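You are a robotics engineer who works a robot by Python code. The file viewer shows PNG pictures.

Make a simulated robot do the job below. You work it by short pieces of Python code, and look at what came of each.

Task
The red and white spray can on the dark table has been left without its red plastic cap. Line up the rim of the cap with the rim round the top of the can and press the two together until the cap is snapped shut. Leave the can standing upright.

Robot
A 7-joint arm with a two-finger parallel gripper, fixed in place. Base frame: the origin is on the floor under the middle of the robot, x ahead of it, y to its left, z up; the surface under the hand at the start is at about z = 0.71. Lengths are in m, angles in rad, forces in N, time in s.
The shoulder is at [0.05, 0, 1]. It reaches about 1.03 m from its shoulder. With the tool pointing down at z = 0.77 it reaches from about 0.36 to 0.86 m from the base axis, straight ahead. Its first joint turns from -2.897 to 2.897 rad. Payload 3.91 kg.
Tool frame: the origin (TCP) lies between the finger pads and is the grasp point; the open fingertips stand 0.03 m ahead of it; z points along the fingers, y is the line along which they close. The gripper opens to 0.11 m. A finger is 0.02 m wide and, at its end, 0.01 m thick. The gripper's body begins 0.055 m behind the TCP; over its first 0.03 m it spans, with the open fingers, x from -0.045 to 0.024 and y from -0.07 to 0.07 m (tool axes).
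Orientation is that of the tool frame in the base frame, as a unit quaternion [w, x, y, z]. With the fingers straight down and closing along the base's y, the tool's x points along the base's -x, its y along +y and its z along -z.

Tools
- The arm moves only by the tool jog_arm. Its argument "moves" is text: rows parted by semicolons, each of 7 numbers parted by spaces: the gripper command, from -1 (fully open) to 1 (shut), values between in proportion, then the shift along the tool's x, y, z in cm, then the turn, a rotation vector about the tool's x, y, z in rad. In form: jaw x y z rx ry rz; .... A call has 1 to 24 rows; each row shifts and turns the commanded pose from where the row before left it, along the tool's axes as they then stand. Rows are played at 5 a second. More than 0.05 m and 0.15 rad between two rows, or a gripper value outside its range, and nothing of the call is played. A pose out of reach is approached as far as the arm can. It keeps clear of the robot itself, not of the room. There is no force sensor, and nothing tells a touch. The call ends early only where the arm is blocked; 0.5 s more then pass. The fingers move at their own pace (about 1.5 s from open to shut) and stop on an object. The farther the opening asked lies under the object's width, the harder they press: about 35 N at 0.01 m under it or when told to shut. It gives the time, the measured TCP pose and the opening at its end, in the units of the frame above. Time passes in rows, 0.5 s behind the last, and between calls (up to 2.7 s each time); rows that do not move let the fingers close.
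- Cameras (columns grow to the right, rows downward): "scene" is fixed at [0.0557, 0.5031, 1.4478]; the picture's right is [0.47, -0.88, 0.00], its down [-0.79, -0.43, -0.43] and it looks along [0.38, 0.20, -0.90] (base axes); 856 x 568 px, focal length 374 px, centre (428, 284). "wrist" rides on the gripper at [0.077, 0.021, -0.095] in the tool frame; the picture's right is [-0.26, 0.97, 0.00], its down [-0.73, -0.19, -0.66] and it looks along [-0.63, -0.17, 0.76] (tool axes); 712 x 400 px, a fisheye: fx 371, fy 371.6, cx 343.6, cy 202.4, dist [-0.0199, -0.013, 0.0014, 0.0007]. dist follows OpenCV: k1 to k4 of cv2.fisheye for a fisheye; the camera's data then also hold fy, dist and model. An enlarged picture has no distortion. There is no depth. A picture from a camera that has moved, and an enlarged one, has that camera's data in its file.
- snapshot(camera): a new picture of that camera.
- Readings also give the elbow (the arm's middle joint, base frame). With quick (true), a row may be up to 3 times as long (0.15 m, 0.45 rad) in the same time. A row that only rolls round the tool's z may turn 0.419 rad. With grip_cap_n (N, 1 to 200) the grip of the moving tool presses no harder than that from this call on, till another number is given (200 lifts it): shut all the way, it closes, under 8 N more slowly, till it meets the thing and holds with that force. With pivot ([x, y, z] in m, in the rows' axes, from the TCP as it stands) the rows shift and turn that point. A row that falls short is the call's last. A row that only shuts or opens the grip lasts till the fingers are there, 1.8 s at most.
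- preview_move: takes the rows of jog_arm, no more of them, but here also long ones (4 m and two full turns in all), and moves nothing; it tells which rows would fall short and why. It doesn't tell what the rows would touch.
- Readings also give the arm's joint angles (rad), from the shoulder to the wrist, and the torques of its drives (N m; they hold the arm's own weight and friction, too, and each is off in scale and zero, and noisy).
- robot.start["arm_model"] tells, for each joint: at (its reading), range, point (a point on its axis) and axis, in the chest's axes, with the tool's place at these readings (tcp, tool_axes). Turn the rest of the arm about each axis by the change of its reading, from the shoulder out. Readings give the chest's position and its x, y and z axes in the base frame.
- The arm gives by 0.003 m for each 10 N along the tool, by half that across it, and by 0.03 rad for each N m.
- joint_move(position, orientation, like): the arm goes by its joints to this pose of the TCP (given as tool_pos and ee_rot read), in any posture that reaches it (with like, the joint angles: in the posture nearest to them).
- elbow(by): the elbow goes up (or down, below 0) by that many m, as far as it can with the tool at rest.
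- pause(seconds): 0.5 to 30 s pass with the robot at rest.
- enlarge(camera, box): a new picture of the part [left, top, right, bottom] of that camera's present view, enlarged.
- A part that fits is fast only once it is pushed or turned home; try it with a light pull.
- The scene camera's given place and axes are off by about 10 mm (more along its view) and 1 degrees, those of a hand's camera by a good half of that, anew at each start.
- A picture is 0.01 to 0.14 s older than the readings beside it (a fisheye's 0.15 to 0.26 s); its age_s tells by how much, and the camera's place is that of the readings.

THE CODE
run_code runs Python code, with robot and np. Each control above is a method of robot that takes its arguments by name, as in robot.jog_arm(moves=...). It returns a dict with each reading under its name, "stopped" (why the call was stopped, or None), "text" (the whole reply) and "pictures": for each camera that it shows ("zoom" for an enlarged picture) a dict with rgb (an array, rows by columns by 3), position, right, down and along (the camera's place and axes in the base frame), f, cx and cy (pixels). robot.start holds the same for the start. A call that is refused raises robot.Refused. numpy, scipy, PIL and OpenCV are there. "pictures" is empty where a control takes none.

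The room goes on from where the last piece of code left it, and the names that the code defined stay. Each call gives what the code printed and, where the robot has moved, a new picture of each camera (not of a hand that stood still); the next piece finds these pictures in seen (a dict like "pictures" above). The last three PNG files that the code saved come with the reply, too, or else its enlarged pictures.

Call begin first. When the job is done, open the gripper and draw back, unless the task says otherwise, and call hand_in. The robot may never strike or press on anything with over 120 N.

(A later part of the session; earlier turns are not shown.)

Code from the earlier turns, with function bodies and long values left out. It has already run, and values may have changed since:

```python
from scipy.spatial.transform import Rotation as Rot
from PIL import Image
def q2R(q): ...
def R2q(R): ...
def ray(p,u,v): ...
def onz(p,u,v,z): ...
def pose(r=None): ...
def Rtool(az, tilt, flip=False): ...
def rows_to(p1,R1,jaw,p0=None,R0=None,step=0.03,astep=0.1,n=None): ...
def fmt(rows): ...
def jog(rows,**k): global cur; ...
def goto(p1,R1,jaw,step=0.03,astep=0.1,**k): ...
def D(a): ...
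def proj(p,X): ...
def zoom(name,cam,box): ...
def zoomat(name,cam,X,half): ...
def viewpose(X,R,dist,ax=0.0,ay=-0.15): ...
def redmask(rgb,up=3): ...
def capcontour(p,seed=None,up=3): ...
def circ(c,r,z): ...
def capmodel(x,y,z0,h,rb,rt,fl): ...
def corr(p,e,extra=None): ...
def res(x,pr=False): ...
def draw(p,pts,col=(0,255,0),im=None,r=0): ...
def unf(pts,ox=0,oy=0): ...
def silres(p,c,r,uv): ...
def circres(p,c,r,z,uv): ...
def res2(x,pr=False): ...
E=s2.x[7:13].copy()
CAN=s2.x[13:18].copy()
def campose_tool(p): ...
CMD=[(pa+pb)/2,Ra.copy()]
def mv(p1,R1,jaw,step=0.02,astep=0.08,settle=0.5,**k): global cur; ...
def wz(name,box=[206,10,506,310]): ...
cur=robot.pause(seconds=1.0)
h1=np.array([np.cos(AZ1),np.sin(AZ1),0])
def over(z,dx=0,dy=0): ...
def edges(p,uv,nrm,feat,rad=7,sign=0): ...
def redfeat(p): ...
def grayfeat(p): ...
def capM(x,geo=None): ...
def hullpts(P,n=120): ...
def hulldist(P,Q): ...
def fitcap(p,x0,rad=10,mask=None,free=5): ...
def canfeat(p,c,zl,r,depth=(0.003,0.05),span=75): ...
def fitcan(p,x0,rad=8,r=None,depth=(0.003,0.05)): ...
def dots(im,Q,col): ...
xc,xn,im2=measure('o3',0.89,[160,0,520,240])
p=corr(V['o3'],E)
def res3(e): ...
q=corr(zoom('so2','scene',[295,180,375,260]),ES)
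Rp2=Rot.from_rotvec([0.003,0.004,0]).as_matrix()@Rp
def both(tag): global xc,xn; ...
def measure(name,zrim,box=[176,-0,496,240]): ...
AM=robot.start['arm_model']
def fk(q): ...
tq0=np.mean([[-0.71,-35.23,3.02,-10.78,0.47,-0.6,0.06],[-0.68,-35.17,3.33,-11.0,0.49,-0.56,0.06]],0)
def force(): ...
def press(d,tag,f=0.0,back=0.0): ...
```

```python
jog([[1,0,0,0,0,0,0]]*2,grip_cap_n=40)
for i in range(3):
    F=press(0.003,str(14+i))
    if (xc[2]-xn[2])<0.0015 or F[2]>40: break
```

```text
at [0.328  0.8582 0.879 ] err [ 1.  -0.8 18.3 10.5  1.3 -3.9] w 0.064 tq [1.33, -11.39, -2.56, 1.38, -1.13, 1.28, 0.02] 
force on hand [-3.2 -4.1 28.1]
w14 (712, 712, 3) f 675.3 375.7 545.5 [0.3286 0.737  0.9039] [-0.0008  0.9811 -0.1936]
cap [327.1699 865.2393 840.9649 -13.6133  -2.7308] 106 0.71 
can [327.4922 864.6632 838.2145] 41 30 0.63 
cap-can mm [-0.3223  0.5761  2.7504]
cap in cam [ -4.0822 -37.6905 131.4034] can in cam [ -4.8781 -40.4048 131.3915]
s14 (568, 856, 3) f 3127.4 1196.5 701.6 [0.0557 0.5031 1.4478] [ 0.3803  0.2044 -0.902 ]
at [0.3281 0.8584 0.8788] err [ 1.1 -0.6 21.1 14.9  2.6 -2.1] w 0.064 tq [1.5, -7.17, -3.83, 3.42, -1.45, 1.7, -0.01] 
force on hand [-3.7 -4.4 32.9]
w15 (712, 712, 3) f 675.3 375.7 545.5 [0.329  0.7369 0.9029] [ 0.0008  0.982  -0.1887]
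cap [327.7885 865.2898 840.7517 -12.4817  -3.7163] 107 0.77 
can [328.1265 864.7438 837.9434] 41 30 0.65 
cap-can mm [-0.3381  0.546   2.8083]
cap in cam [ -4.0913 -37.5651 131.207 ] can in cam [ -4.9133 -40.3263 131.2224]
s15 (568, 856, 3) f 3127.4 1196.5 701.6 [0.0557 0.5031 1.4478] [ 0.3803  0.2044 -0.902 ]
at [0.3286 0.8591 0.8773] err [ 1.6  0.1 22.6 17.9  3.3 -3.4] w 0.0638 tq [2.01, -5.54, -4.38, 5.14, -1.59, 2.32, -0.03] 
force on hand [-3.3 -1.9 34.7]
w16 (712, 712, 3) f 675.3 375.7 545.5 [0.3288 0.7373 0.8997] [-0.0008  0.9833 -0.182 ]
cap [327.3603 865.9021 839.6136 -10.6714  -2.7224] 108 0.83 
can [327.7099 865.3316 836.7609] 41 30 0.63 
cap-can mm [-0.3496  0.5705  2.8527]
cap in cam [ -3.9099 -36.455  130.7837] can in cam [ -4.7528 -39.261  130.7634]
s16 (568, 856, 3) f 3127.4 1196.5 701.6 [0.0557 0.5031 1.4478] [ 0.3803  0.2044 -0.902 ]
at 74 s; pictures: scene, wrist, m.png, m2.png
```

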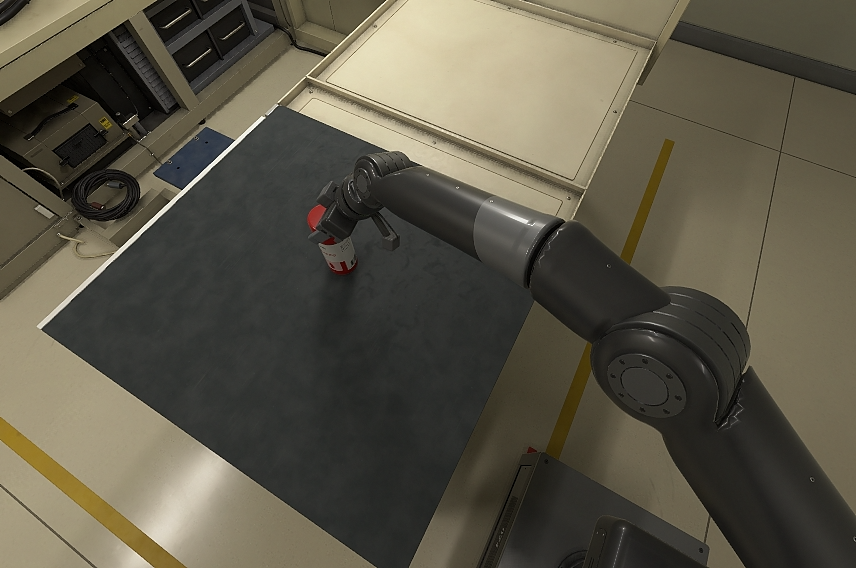

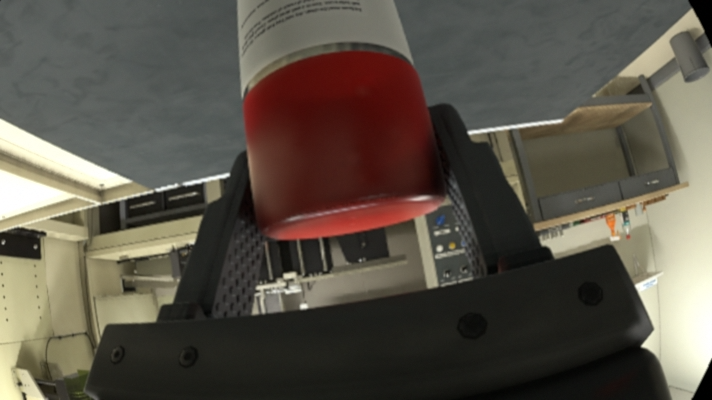

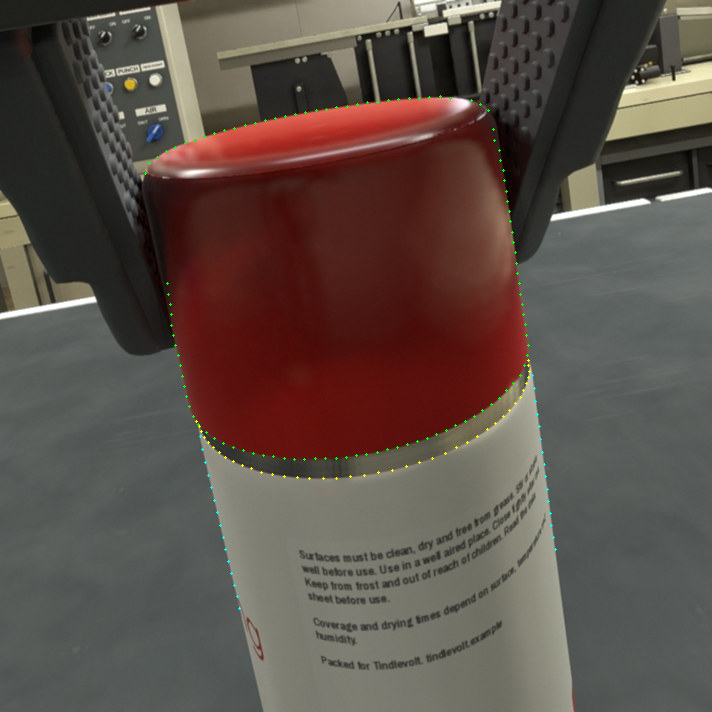

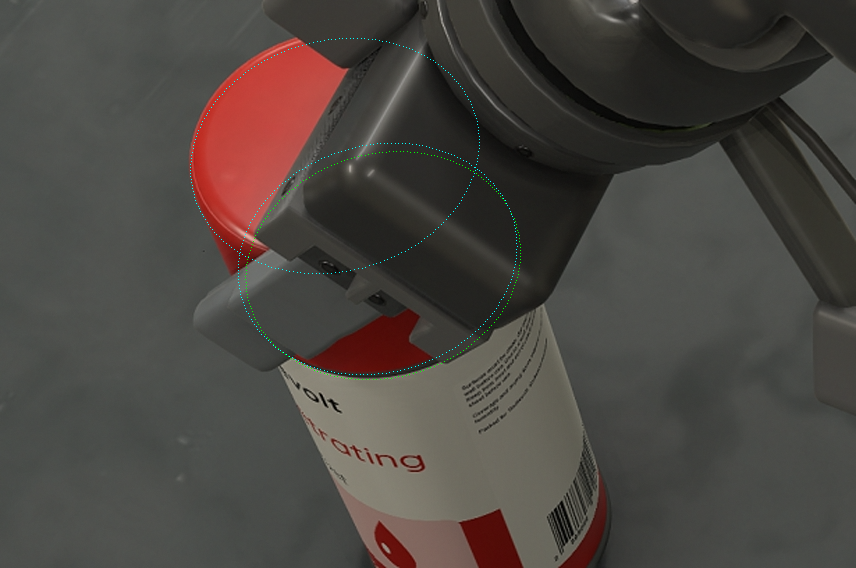

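```python
print(CMD[0])
mv(CMD[0]+[0,0,0.0195],Rp2,1,step=0.003,settle=0.6);force();both('17')
mv(CMD[0]+[0,0,0.006],Rp2,1,step=0.0015,settle=0.8);force();both('18')
```

```text
[0.327  0.859  0.8547]
at [0.3288 0.8582 0.8766] err [ 1.8 -0.8  2.4 12.  -0.8 -1.7] w 0.0638 tq [-0.69, -30.97, 2.46, -8.22, 0.16, 0.4, 0.15] 
force on hand [0.8 2.7 4.3]
w17 (712, 712, 3) f 675.3 375.7 545.5 [0.3282 0.7375 0.9026] [-0.0004  0.9816 -0.1908]
cap [326.854  865.7107 841.4128 -14.1454  -3.9051] 107 0.88 
can [326.8492 865.4438 838.0199] 41 30 0.71 
cap-can mm [0.0048 0.2669 3.393 ]
cap in cam [ -3.899  -36.3847 130.919 ] can in cam [ -4.4707 -39.7143 131.3311]
s17 (568, 856, 3) f 3127.4 1196.5 701.6 [0.0557 0.5031 1.4478] [ 0.3803  0.2044 -0.902 ]
at [0.3282 0.8564 0.8804] err [ 1.2 -2.6  0.2 -1.8  2.5 -1.6] w 0.0638 tq [-0.59, -38.1, 3.86, -12.29, 0.63, -0.85, 0.01] 
force on hand [ 0.1  0.4 -3.3]
w18 (712, 712, 3) f 675.3 375.7 545.5 [0.3294 0.7374 0.9061] [-0.0015  0.9786 -0.2058]
cap [327.8181 864.6795 842.9726 -28.3397  -0.9834] 104 0.65 
can [327.7912 864.0943 840.2302] 41 30 0.79 
cap-can mm [0.0269 0.5852 2.7424]
cap in cam [ -3.8676 -36.3747 130.9416] can in cam [ -4.3228 -39.1416 130.9556]
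s18 (568, 856, 3) f 3127.4 1196.5 701.6 [0.0557 0.5031 1.4478] [ 0.3803  0.2044 -0.902 ]
at 78 s; pictures: scene, wrist, m.png, m2.png
```

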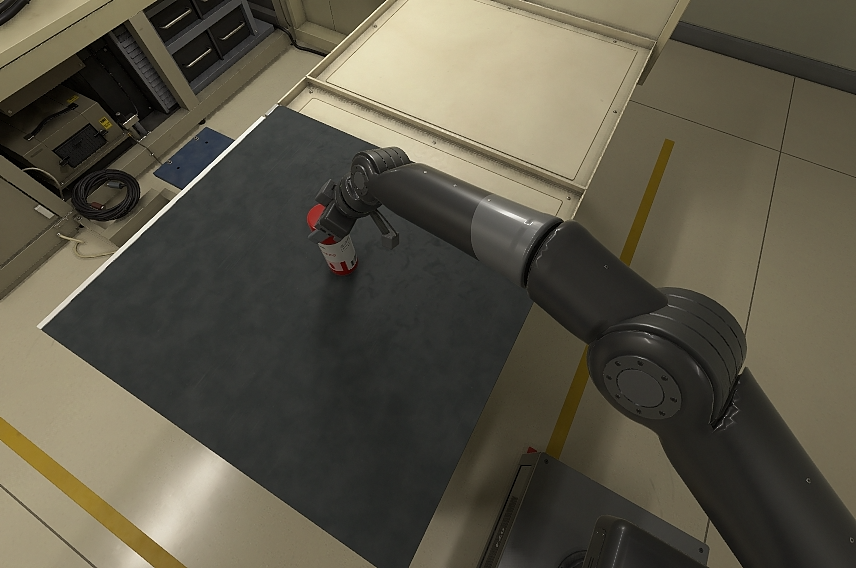

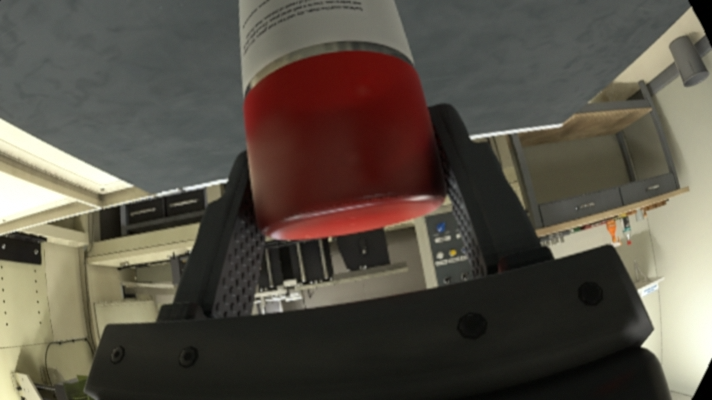

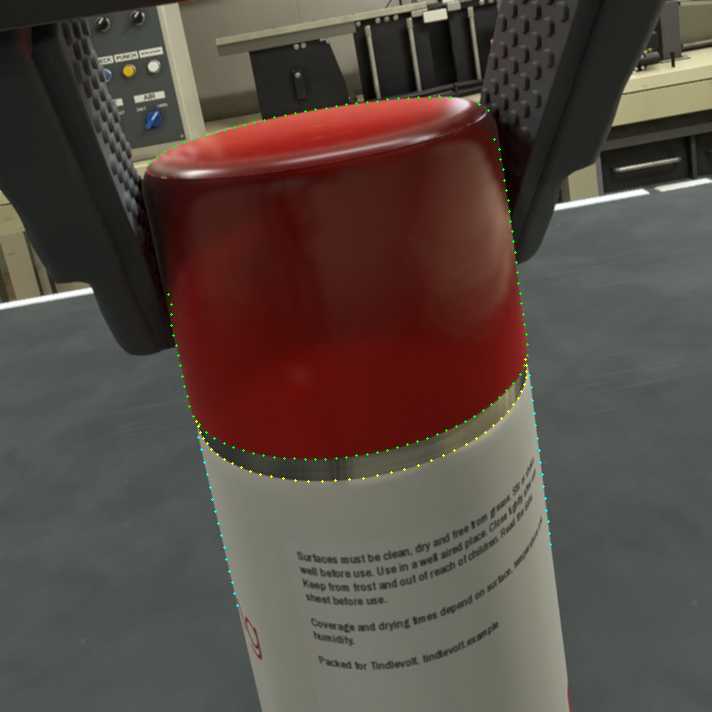

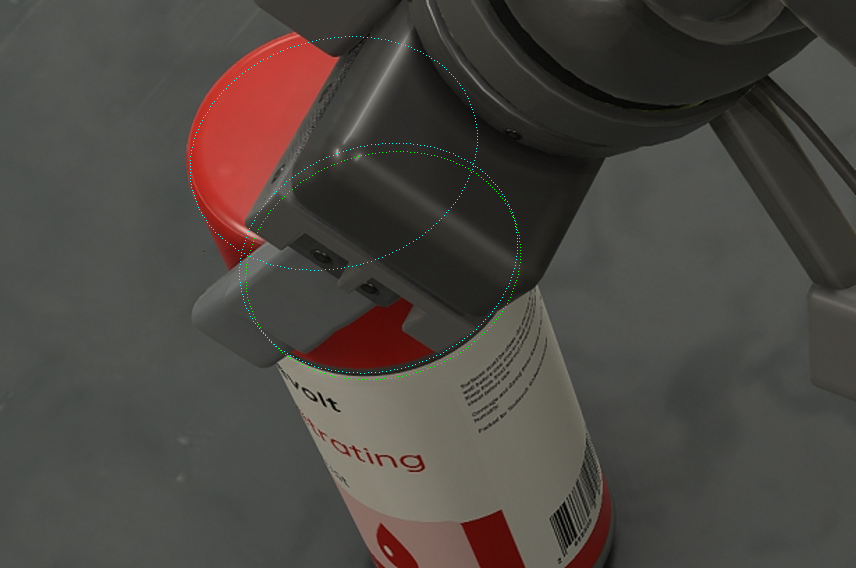

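```python
b0=zoom('base18','scene',[315,240,375,290])
mv(CMD[0]+[0,0,0.004],Rp2,1,step=0.001,settle=1.5);force();both('19')
b1=zoom('base19','scene',[315,240,375,290])
Image.fromarray(np.hstack([b0['rgb'][:,150:750],b1['rgb'][:,150:750]])).save('m3.png')
```

```text
base18 (568, 856, 3) f 4253.3 1370.9 499.8 [0.0557 0.5031 1.4478] [ 0.3803  0.2044 -0.902 ]
at [0.3283 0.8585 0.8833] err [ 1.3 -0.5 -0.9 -1.8  2.5 -1.6] w 0.0638 tq [-0.67, -37.68, 3.77, -12.3, 0.61, -0.83, 0.0] 
force on hand [ 0.   0.3 -2.9]
w19 (712, 712, 3) f 675.3 375.7 545.5 [0.329  0.737  0.9102] [-0.0015  0.9789 -0.2044]
cap [327.442  864.3724 847.2565 -27.129   -1.397 ] 105 0.7 
can [327.4241 863.4614 836.9548] 33 30 1.33 
cap-can mm [ 0.0179  0.911  10.3017]
cap in cam [ -3.8704 -36.3825 130.9447] can in cam [ -5.6128 -46.4942 132.2398]
s19 (568, 856, 3) f 3127.4 1196.5 701.6 [0.0557 0.5031 1.4478] [ 0.3803  0.2044 -0.902 ]
base19 (568, 856, 3) f 4253.3 1370.9 499.8 [0.0557 0.5031 1.4478] [ 0.3803  0.2044 -0.902 ]
at 81 s; pictures: scene, wrist, m.png, m2.png, m3.png
```

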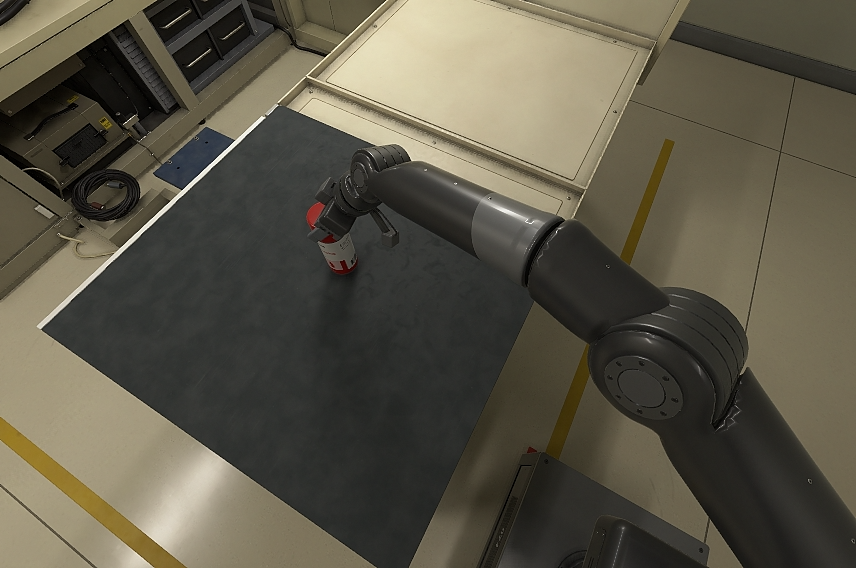

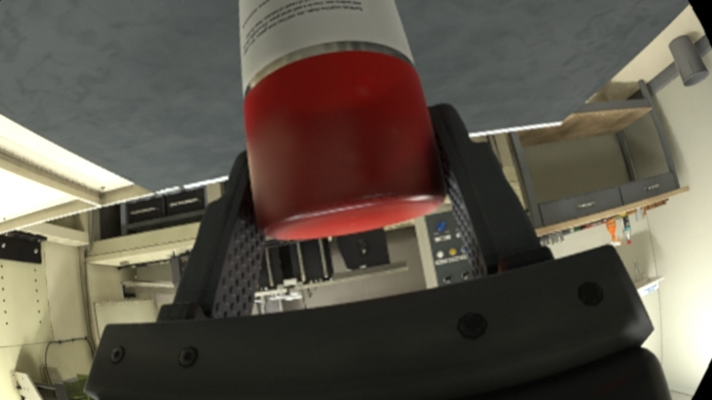

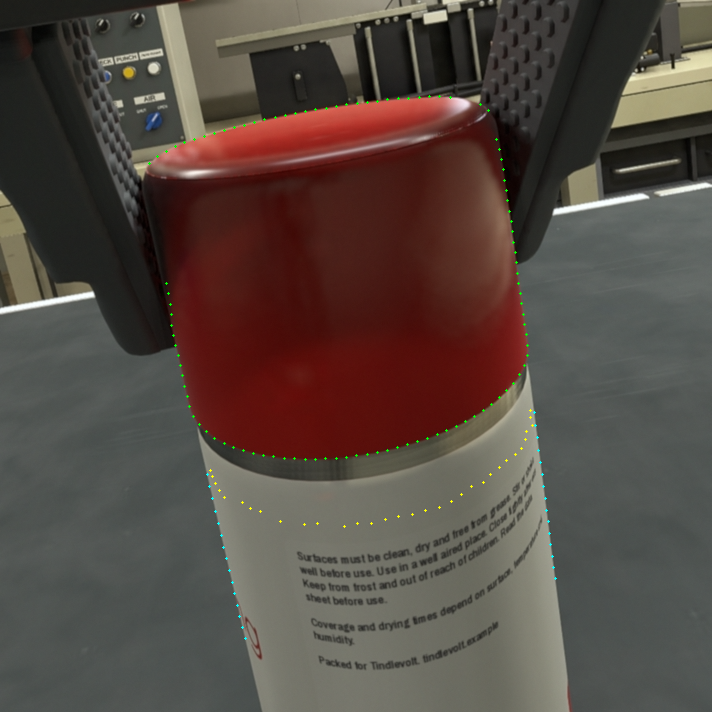

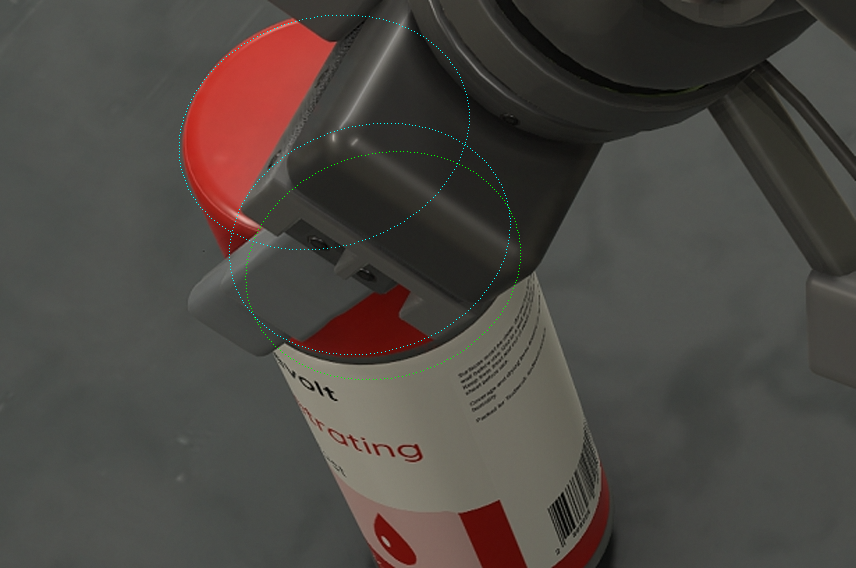

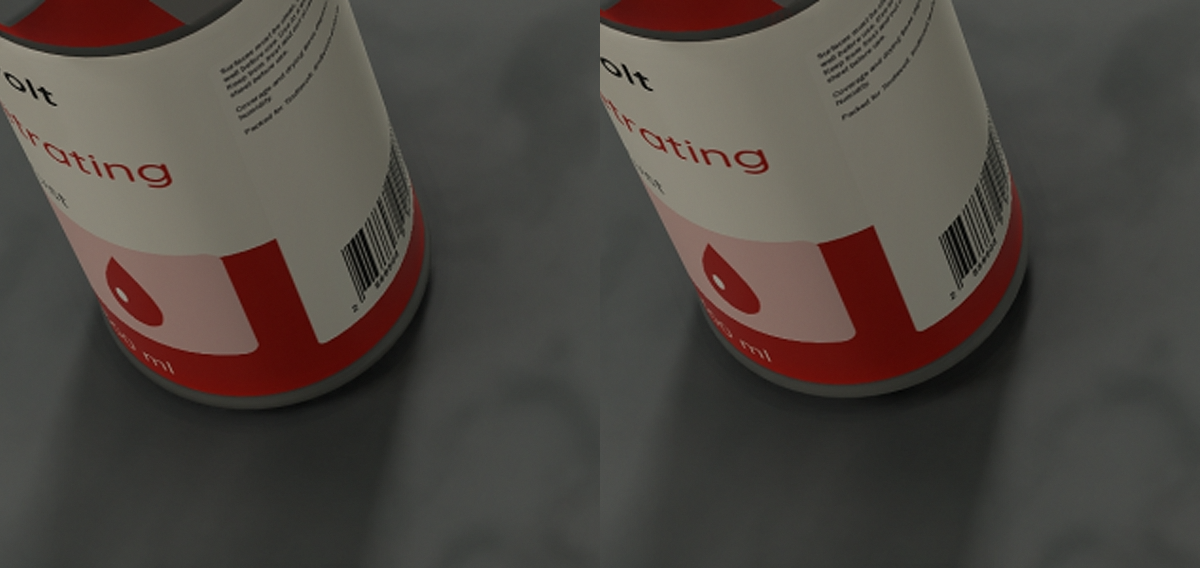

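```python
Rp3=Rot.from_rotvec([0.015,0,0]).as_matrix()@Rp2
mv(CMD[0]+[0,0,-0.003],Rp3,1,step=0.001,settle=0.6);force()
for i in range(5):
    mv(CMD[0]+[0,0,-0.002],Rp3,1,step=0.001,settle=0.6);F=force()
    if F[2]>0.5:break
both('20')
b1=zoom('base20','scene',[315,240,375,290]);Image.fromarray(b1['rgb']).save('m3.png')
```

```text
at [0.3282 0.8582 0.8811] err [ 1.2 -0.8 -0.1 -0.1  2.6 -2.1] w 0.0638 tq [-0.41, -37.47, 3.89, -12.22, 0.62, -0.82, 0.02] 
force on hand [ 0.   0.3 -2.8]
at [0.328  0.8579 0.8786] err [ 1.  -1.1 -0.6 -0.1  2.6 -2.1] w 0.0638 tq [-0.3, -37.92, 4.12, -12.13, 0.61, -0.86, 0.04] 
force on hand [ 0.   0.4 -3.1]
at [0.3285 0.8584 0.878 ] err [ 1.5 -0.6  0.8  2.8  5.1  0.2] w 0.0638 tq [0.31, -35.51, 3.05, -10.62, 0.34, -0.59, -0.06] 
force on hand [-0.7  0.7 -0.1]
at [0.3283 0.8586 0.8779] err [ 1.3 -0.4  2.7  1.1  4.1 -1.7] w 0.0638 tq [0.66, -31.51, 1.89, -8.87, 0.07, -0.19, 0.0] 
force on hand [-1.2  0.6  4.3]
w20 (712, 712, 3) f 675.3 375.7 545.5 [0.3287 0.7362 0.902 ] [-0.0005  0.9831 -0.1834]
cap [327.1865 864.9004 841.7971  -4.893    1.5544] 106 0.7 
can [327.1183 864.8478 838.0487] 41 30 0.7 
cap-can mm [0.0683 0.0526 3.7485]
cap in cam [ -3.8527 -36.3737 130.9586] can in cam [ -4.4293 -40.0183 131.6238]
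s20 (568, 856, 3) f 3127.4 1196.5 701.6 [0.0557 0.5031 1.4478] [ 0.3803  0.2044 -0.902 ]
base20 (568, 856, 3) f 4253.3 1370.9 499.8 [0.0557 0.5031 1.4478] [ 0.3803  0.2044 -0.902 ]
at 88 s; pictures: scene, wrist, m.png, m2.png, m3.png
```

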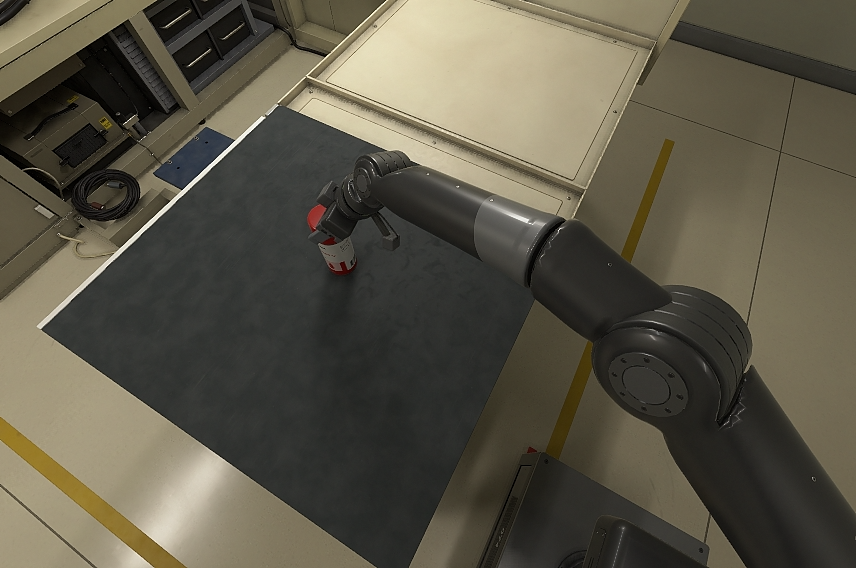

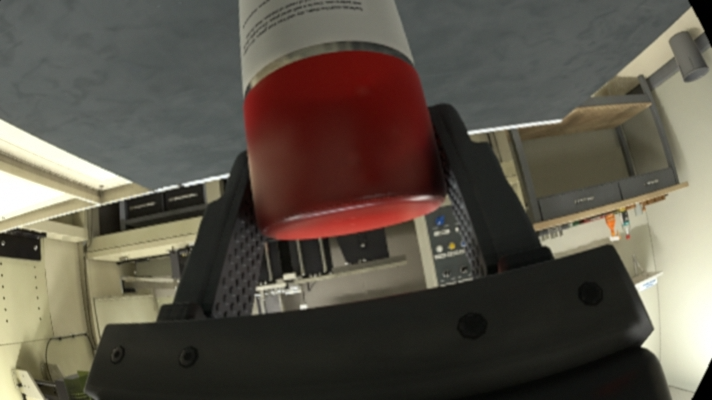

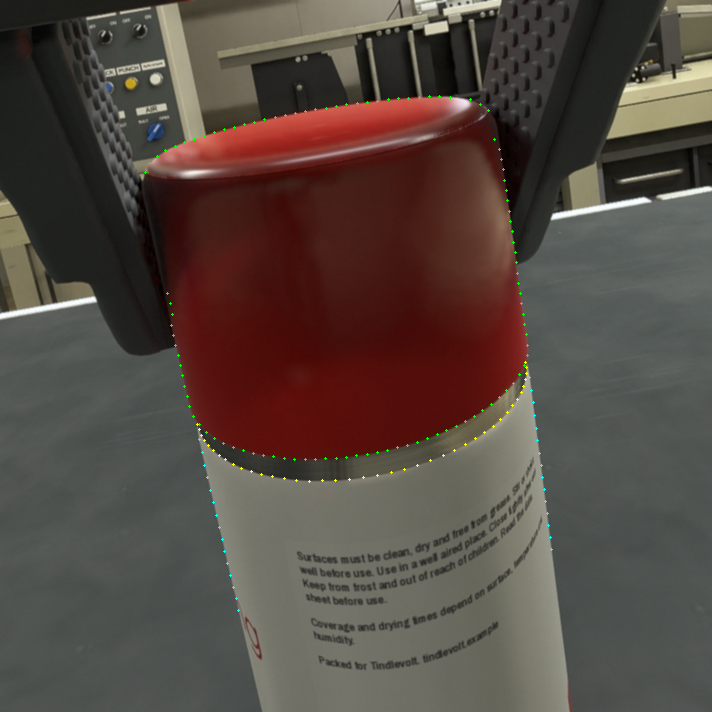

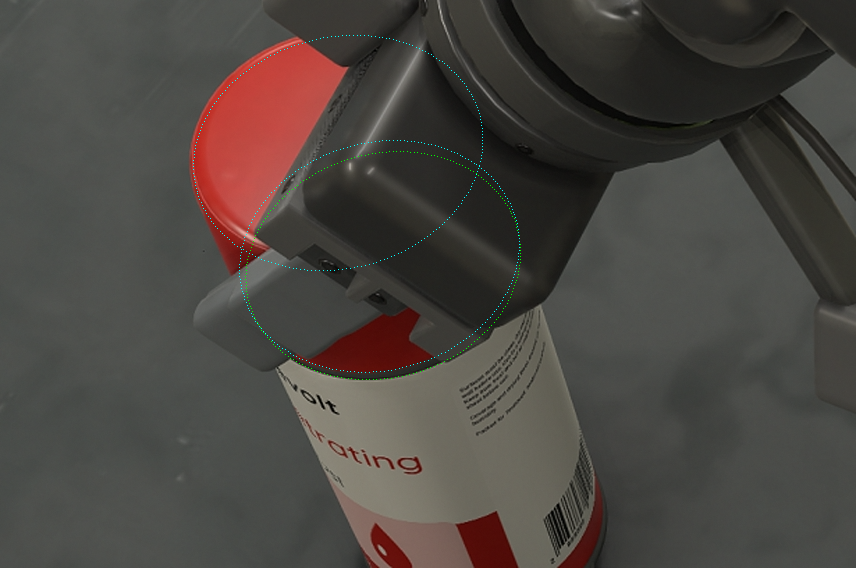

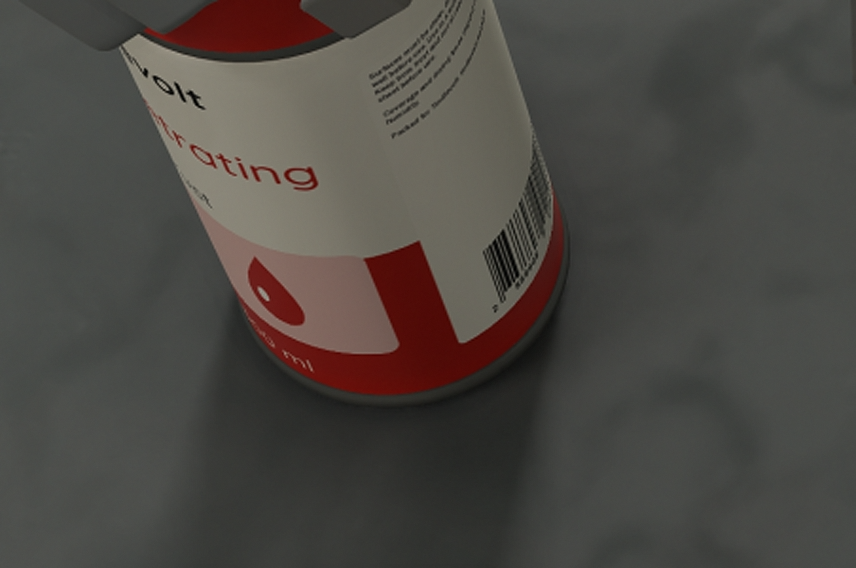

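```python
mv(CMD[0]+[0,0,0.0015],Rp3,1,step=0.001,settle=0.3)
jog([[j,0,0,0,0,0,0] for j in (-0.2,-0.25,-0.3,-0.4,-0.6,-1,-1)]);cur=robot.pause(seconds=1.0);print(cur['width'])
assert cur['width']>0.1
mv(CMD[0]-0.07*Rp3[:,2],Rp3,-1,step=0.012,settle=0)
mv(CMD[0]-0.10*h1+[0,0,-0.02],Rp3,-1,step=0.02,settle=1.0)
p=zoomat('final','wrist',[CAN[0],CAN[1],0.835],60)
q=zoom('sfinal','scene',[290,195,390,290])
pc=corr(p,E);xc,Q,sd=fitcap(pc,[CAN[0],CAN[1],0.841,0,0],rad=14);xn,Q2,S,sd2=fitcan(pc,[xc[0],xc[1],xc[2]-0.0035],rad=8,depth=(0.003,0.04))
print(xc*1000,xn*1000,(xc[:3]-xn)*1000)
Image.fromarray(p['rgb'][::-1,::-1]).save('m.png');Image.fromarray(q['rgb']).save('m2.png')
```

```text
Traceback (most recent call last):
  File "code30", line 2, in <module>
    mv(CMD[0]+[0,0,0.0015],Rp3,1,step=0.001,settle=0.3)
    ~~^^^^^^^^^^^^^^^^^^^^^^^^^^^^^^^^^^^^^^^^^^^^^^^^^
  File "code14", line 15, in mv
    if settle:cur=robot.pause(seconds=settle)
                  ~~~~~~~~~~~^^^^^^^^^^^^^^^^
Refused: 0.3 is not a number from 0.5 to 30
at 88 s; pictures: scene, wrist
```

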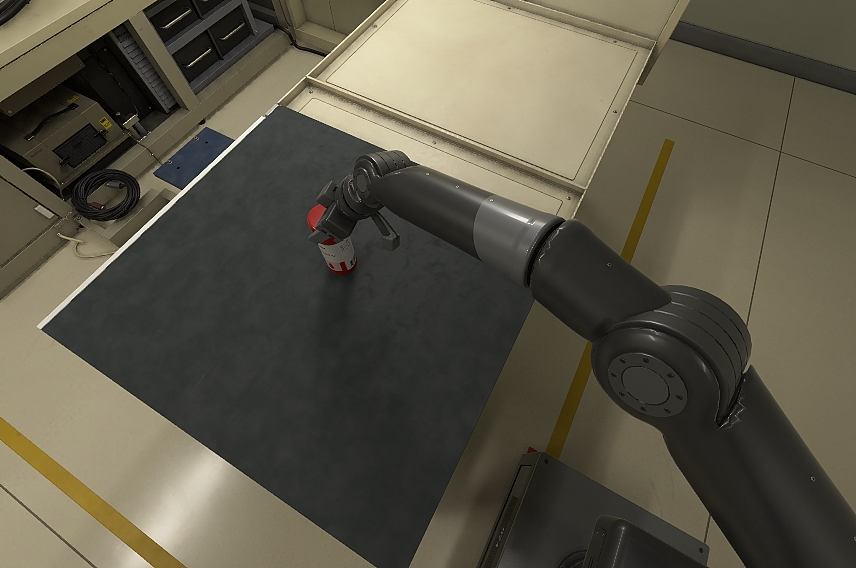

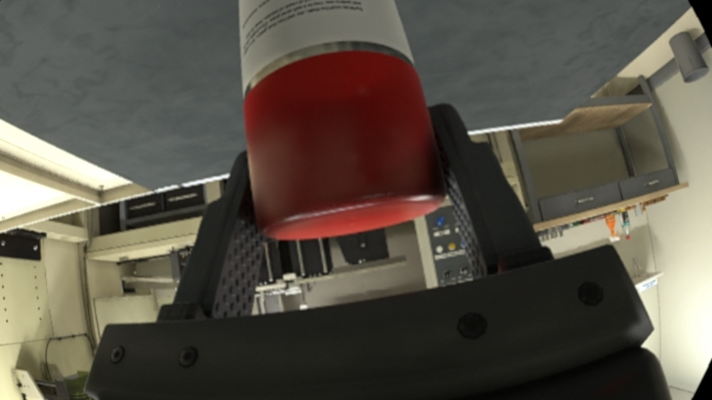

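```python
force()
jog([[j,0,0,0,0,0,0] for j in (-0.2,-0.25,-0.3,-0.4,-0.6,-1,-1)]);cur=robot.pause(seconds=1.0);print(cur['width'])
assert cur['width']>0.1
mv(CMD[0]-0.07*Rp3[:,2],Rp3,-1,step=0.012,settle=0)
mv(CMD[0]-0.10*h1+[0,0,-0.02],Rp3,-1,step=0.02,settle=1.0)
p=zoomat('final','wrist',[CAN[0],CAN[1],0.835],60)
q=zoom('sfinal','scene',[290,195,390,290])
Image.fromarray(p['rgb'][::-1,::-1]).save('m.png');Image.fromarray(q['rgb']).save('m2.png')
pc=corr(p,E);xc,Q,sd=fitcap(pc,[CAN[0],CAN[1],0.841,0,0],rad=14);xn,Q2,S,sd2=fitcan(pc,[xc[0],xc[1],xc[2]-0.0035],rad=8,depth=(0.003,0.04))
print(xc*1000,xn*1000,(xc[:3]-xn)*1000)
```

```text
force on hand [-0.8 -0.2  1.7]
0.11
at [0.3349 0.8126 0.9309] err [ 0.1 -2.9 -0.1  2.9  3.4 -3.4] w 0.11 tq [-0.65, -32.19, 4.45, -10.8, 0.49, -0.48, -0.05] 
at [0.3536 0.7154 0.9123] err [ 1.5 -1.7  1.3  0.8  6.7 -0.7] w 0.11 tq [-0.29, -28.81, 5.05, -9.74, 0.4, -0.46, 0.05] 
final (712, 712, 3) f 1144.8 274.5 582.2 [0.3536 0.5949 0.9354] [-0.0013  0.9823 -0.1874]
sfinal (568, 856, 3) f 2238.6 954.1 532.1 [0.0557 0.5031 1.4478] [ 0.3803  0.2044 -0.902 ]
[324.8954 864.092  839.0986 -15.9237  -2.1439] [324.9589 863.7024 835.6843] [-0.0635  0.3897  3.4143]
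at 96 s; pictures: scene, wrist, m.png, m2.png
```

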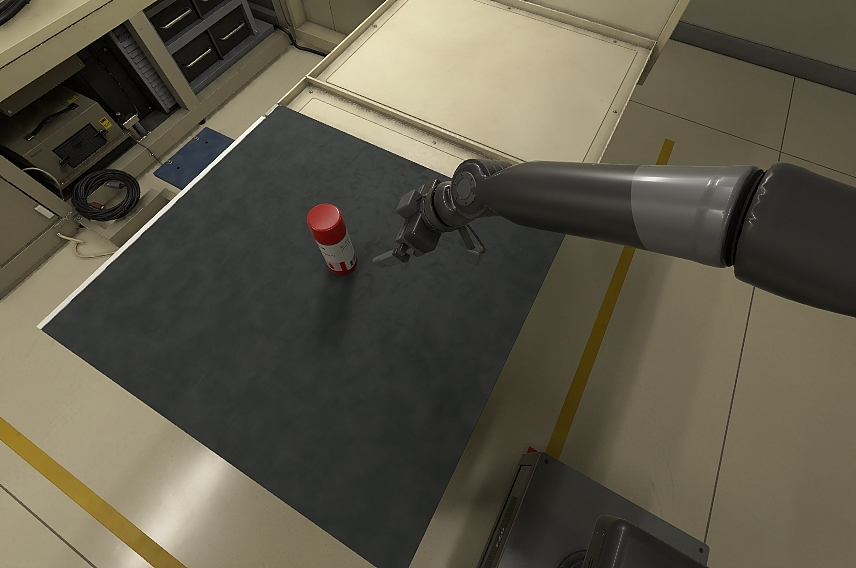

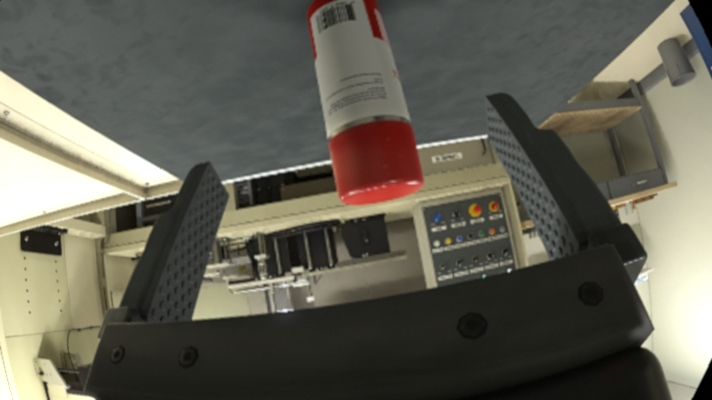

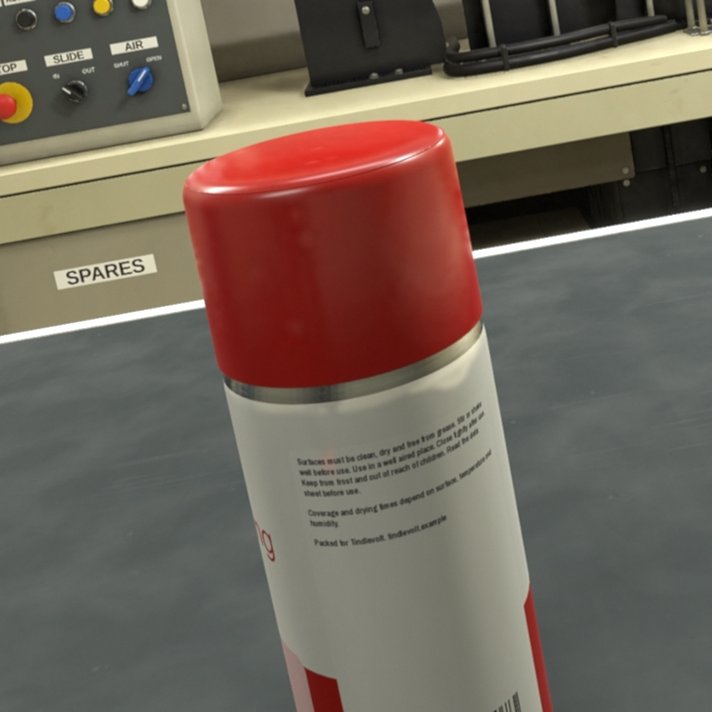

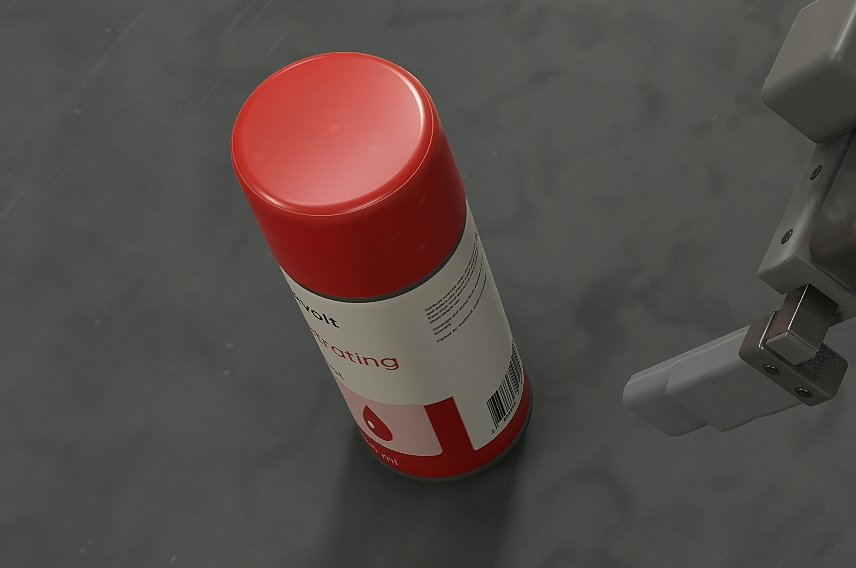

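Request:
hand_in()

```text
Handed in.
```

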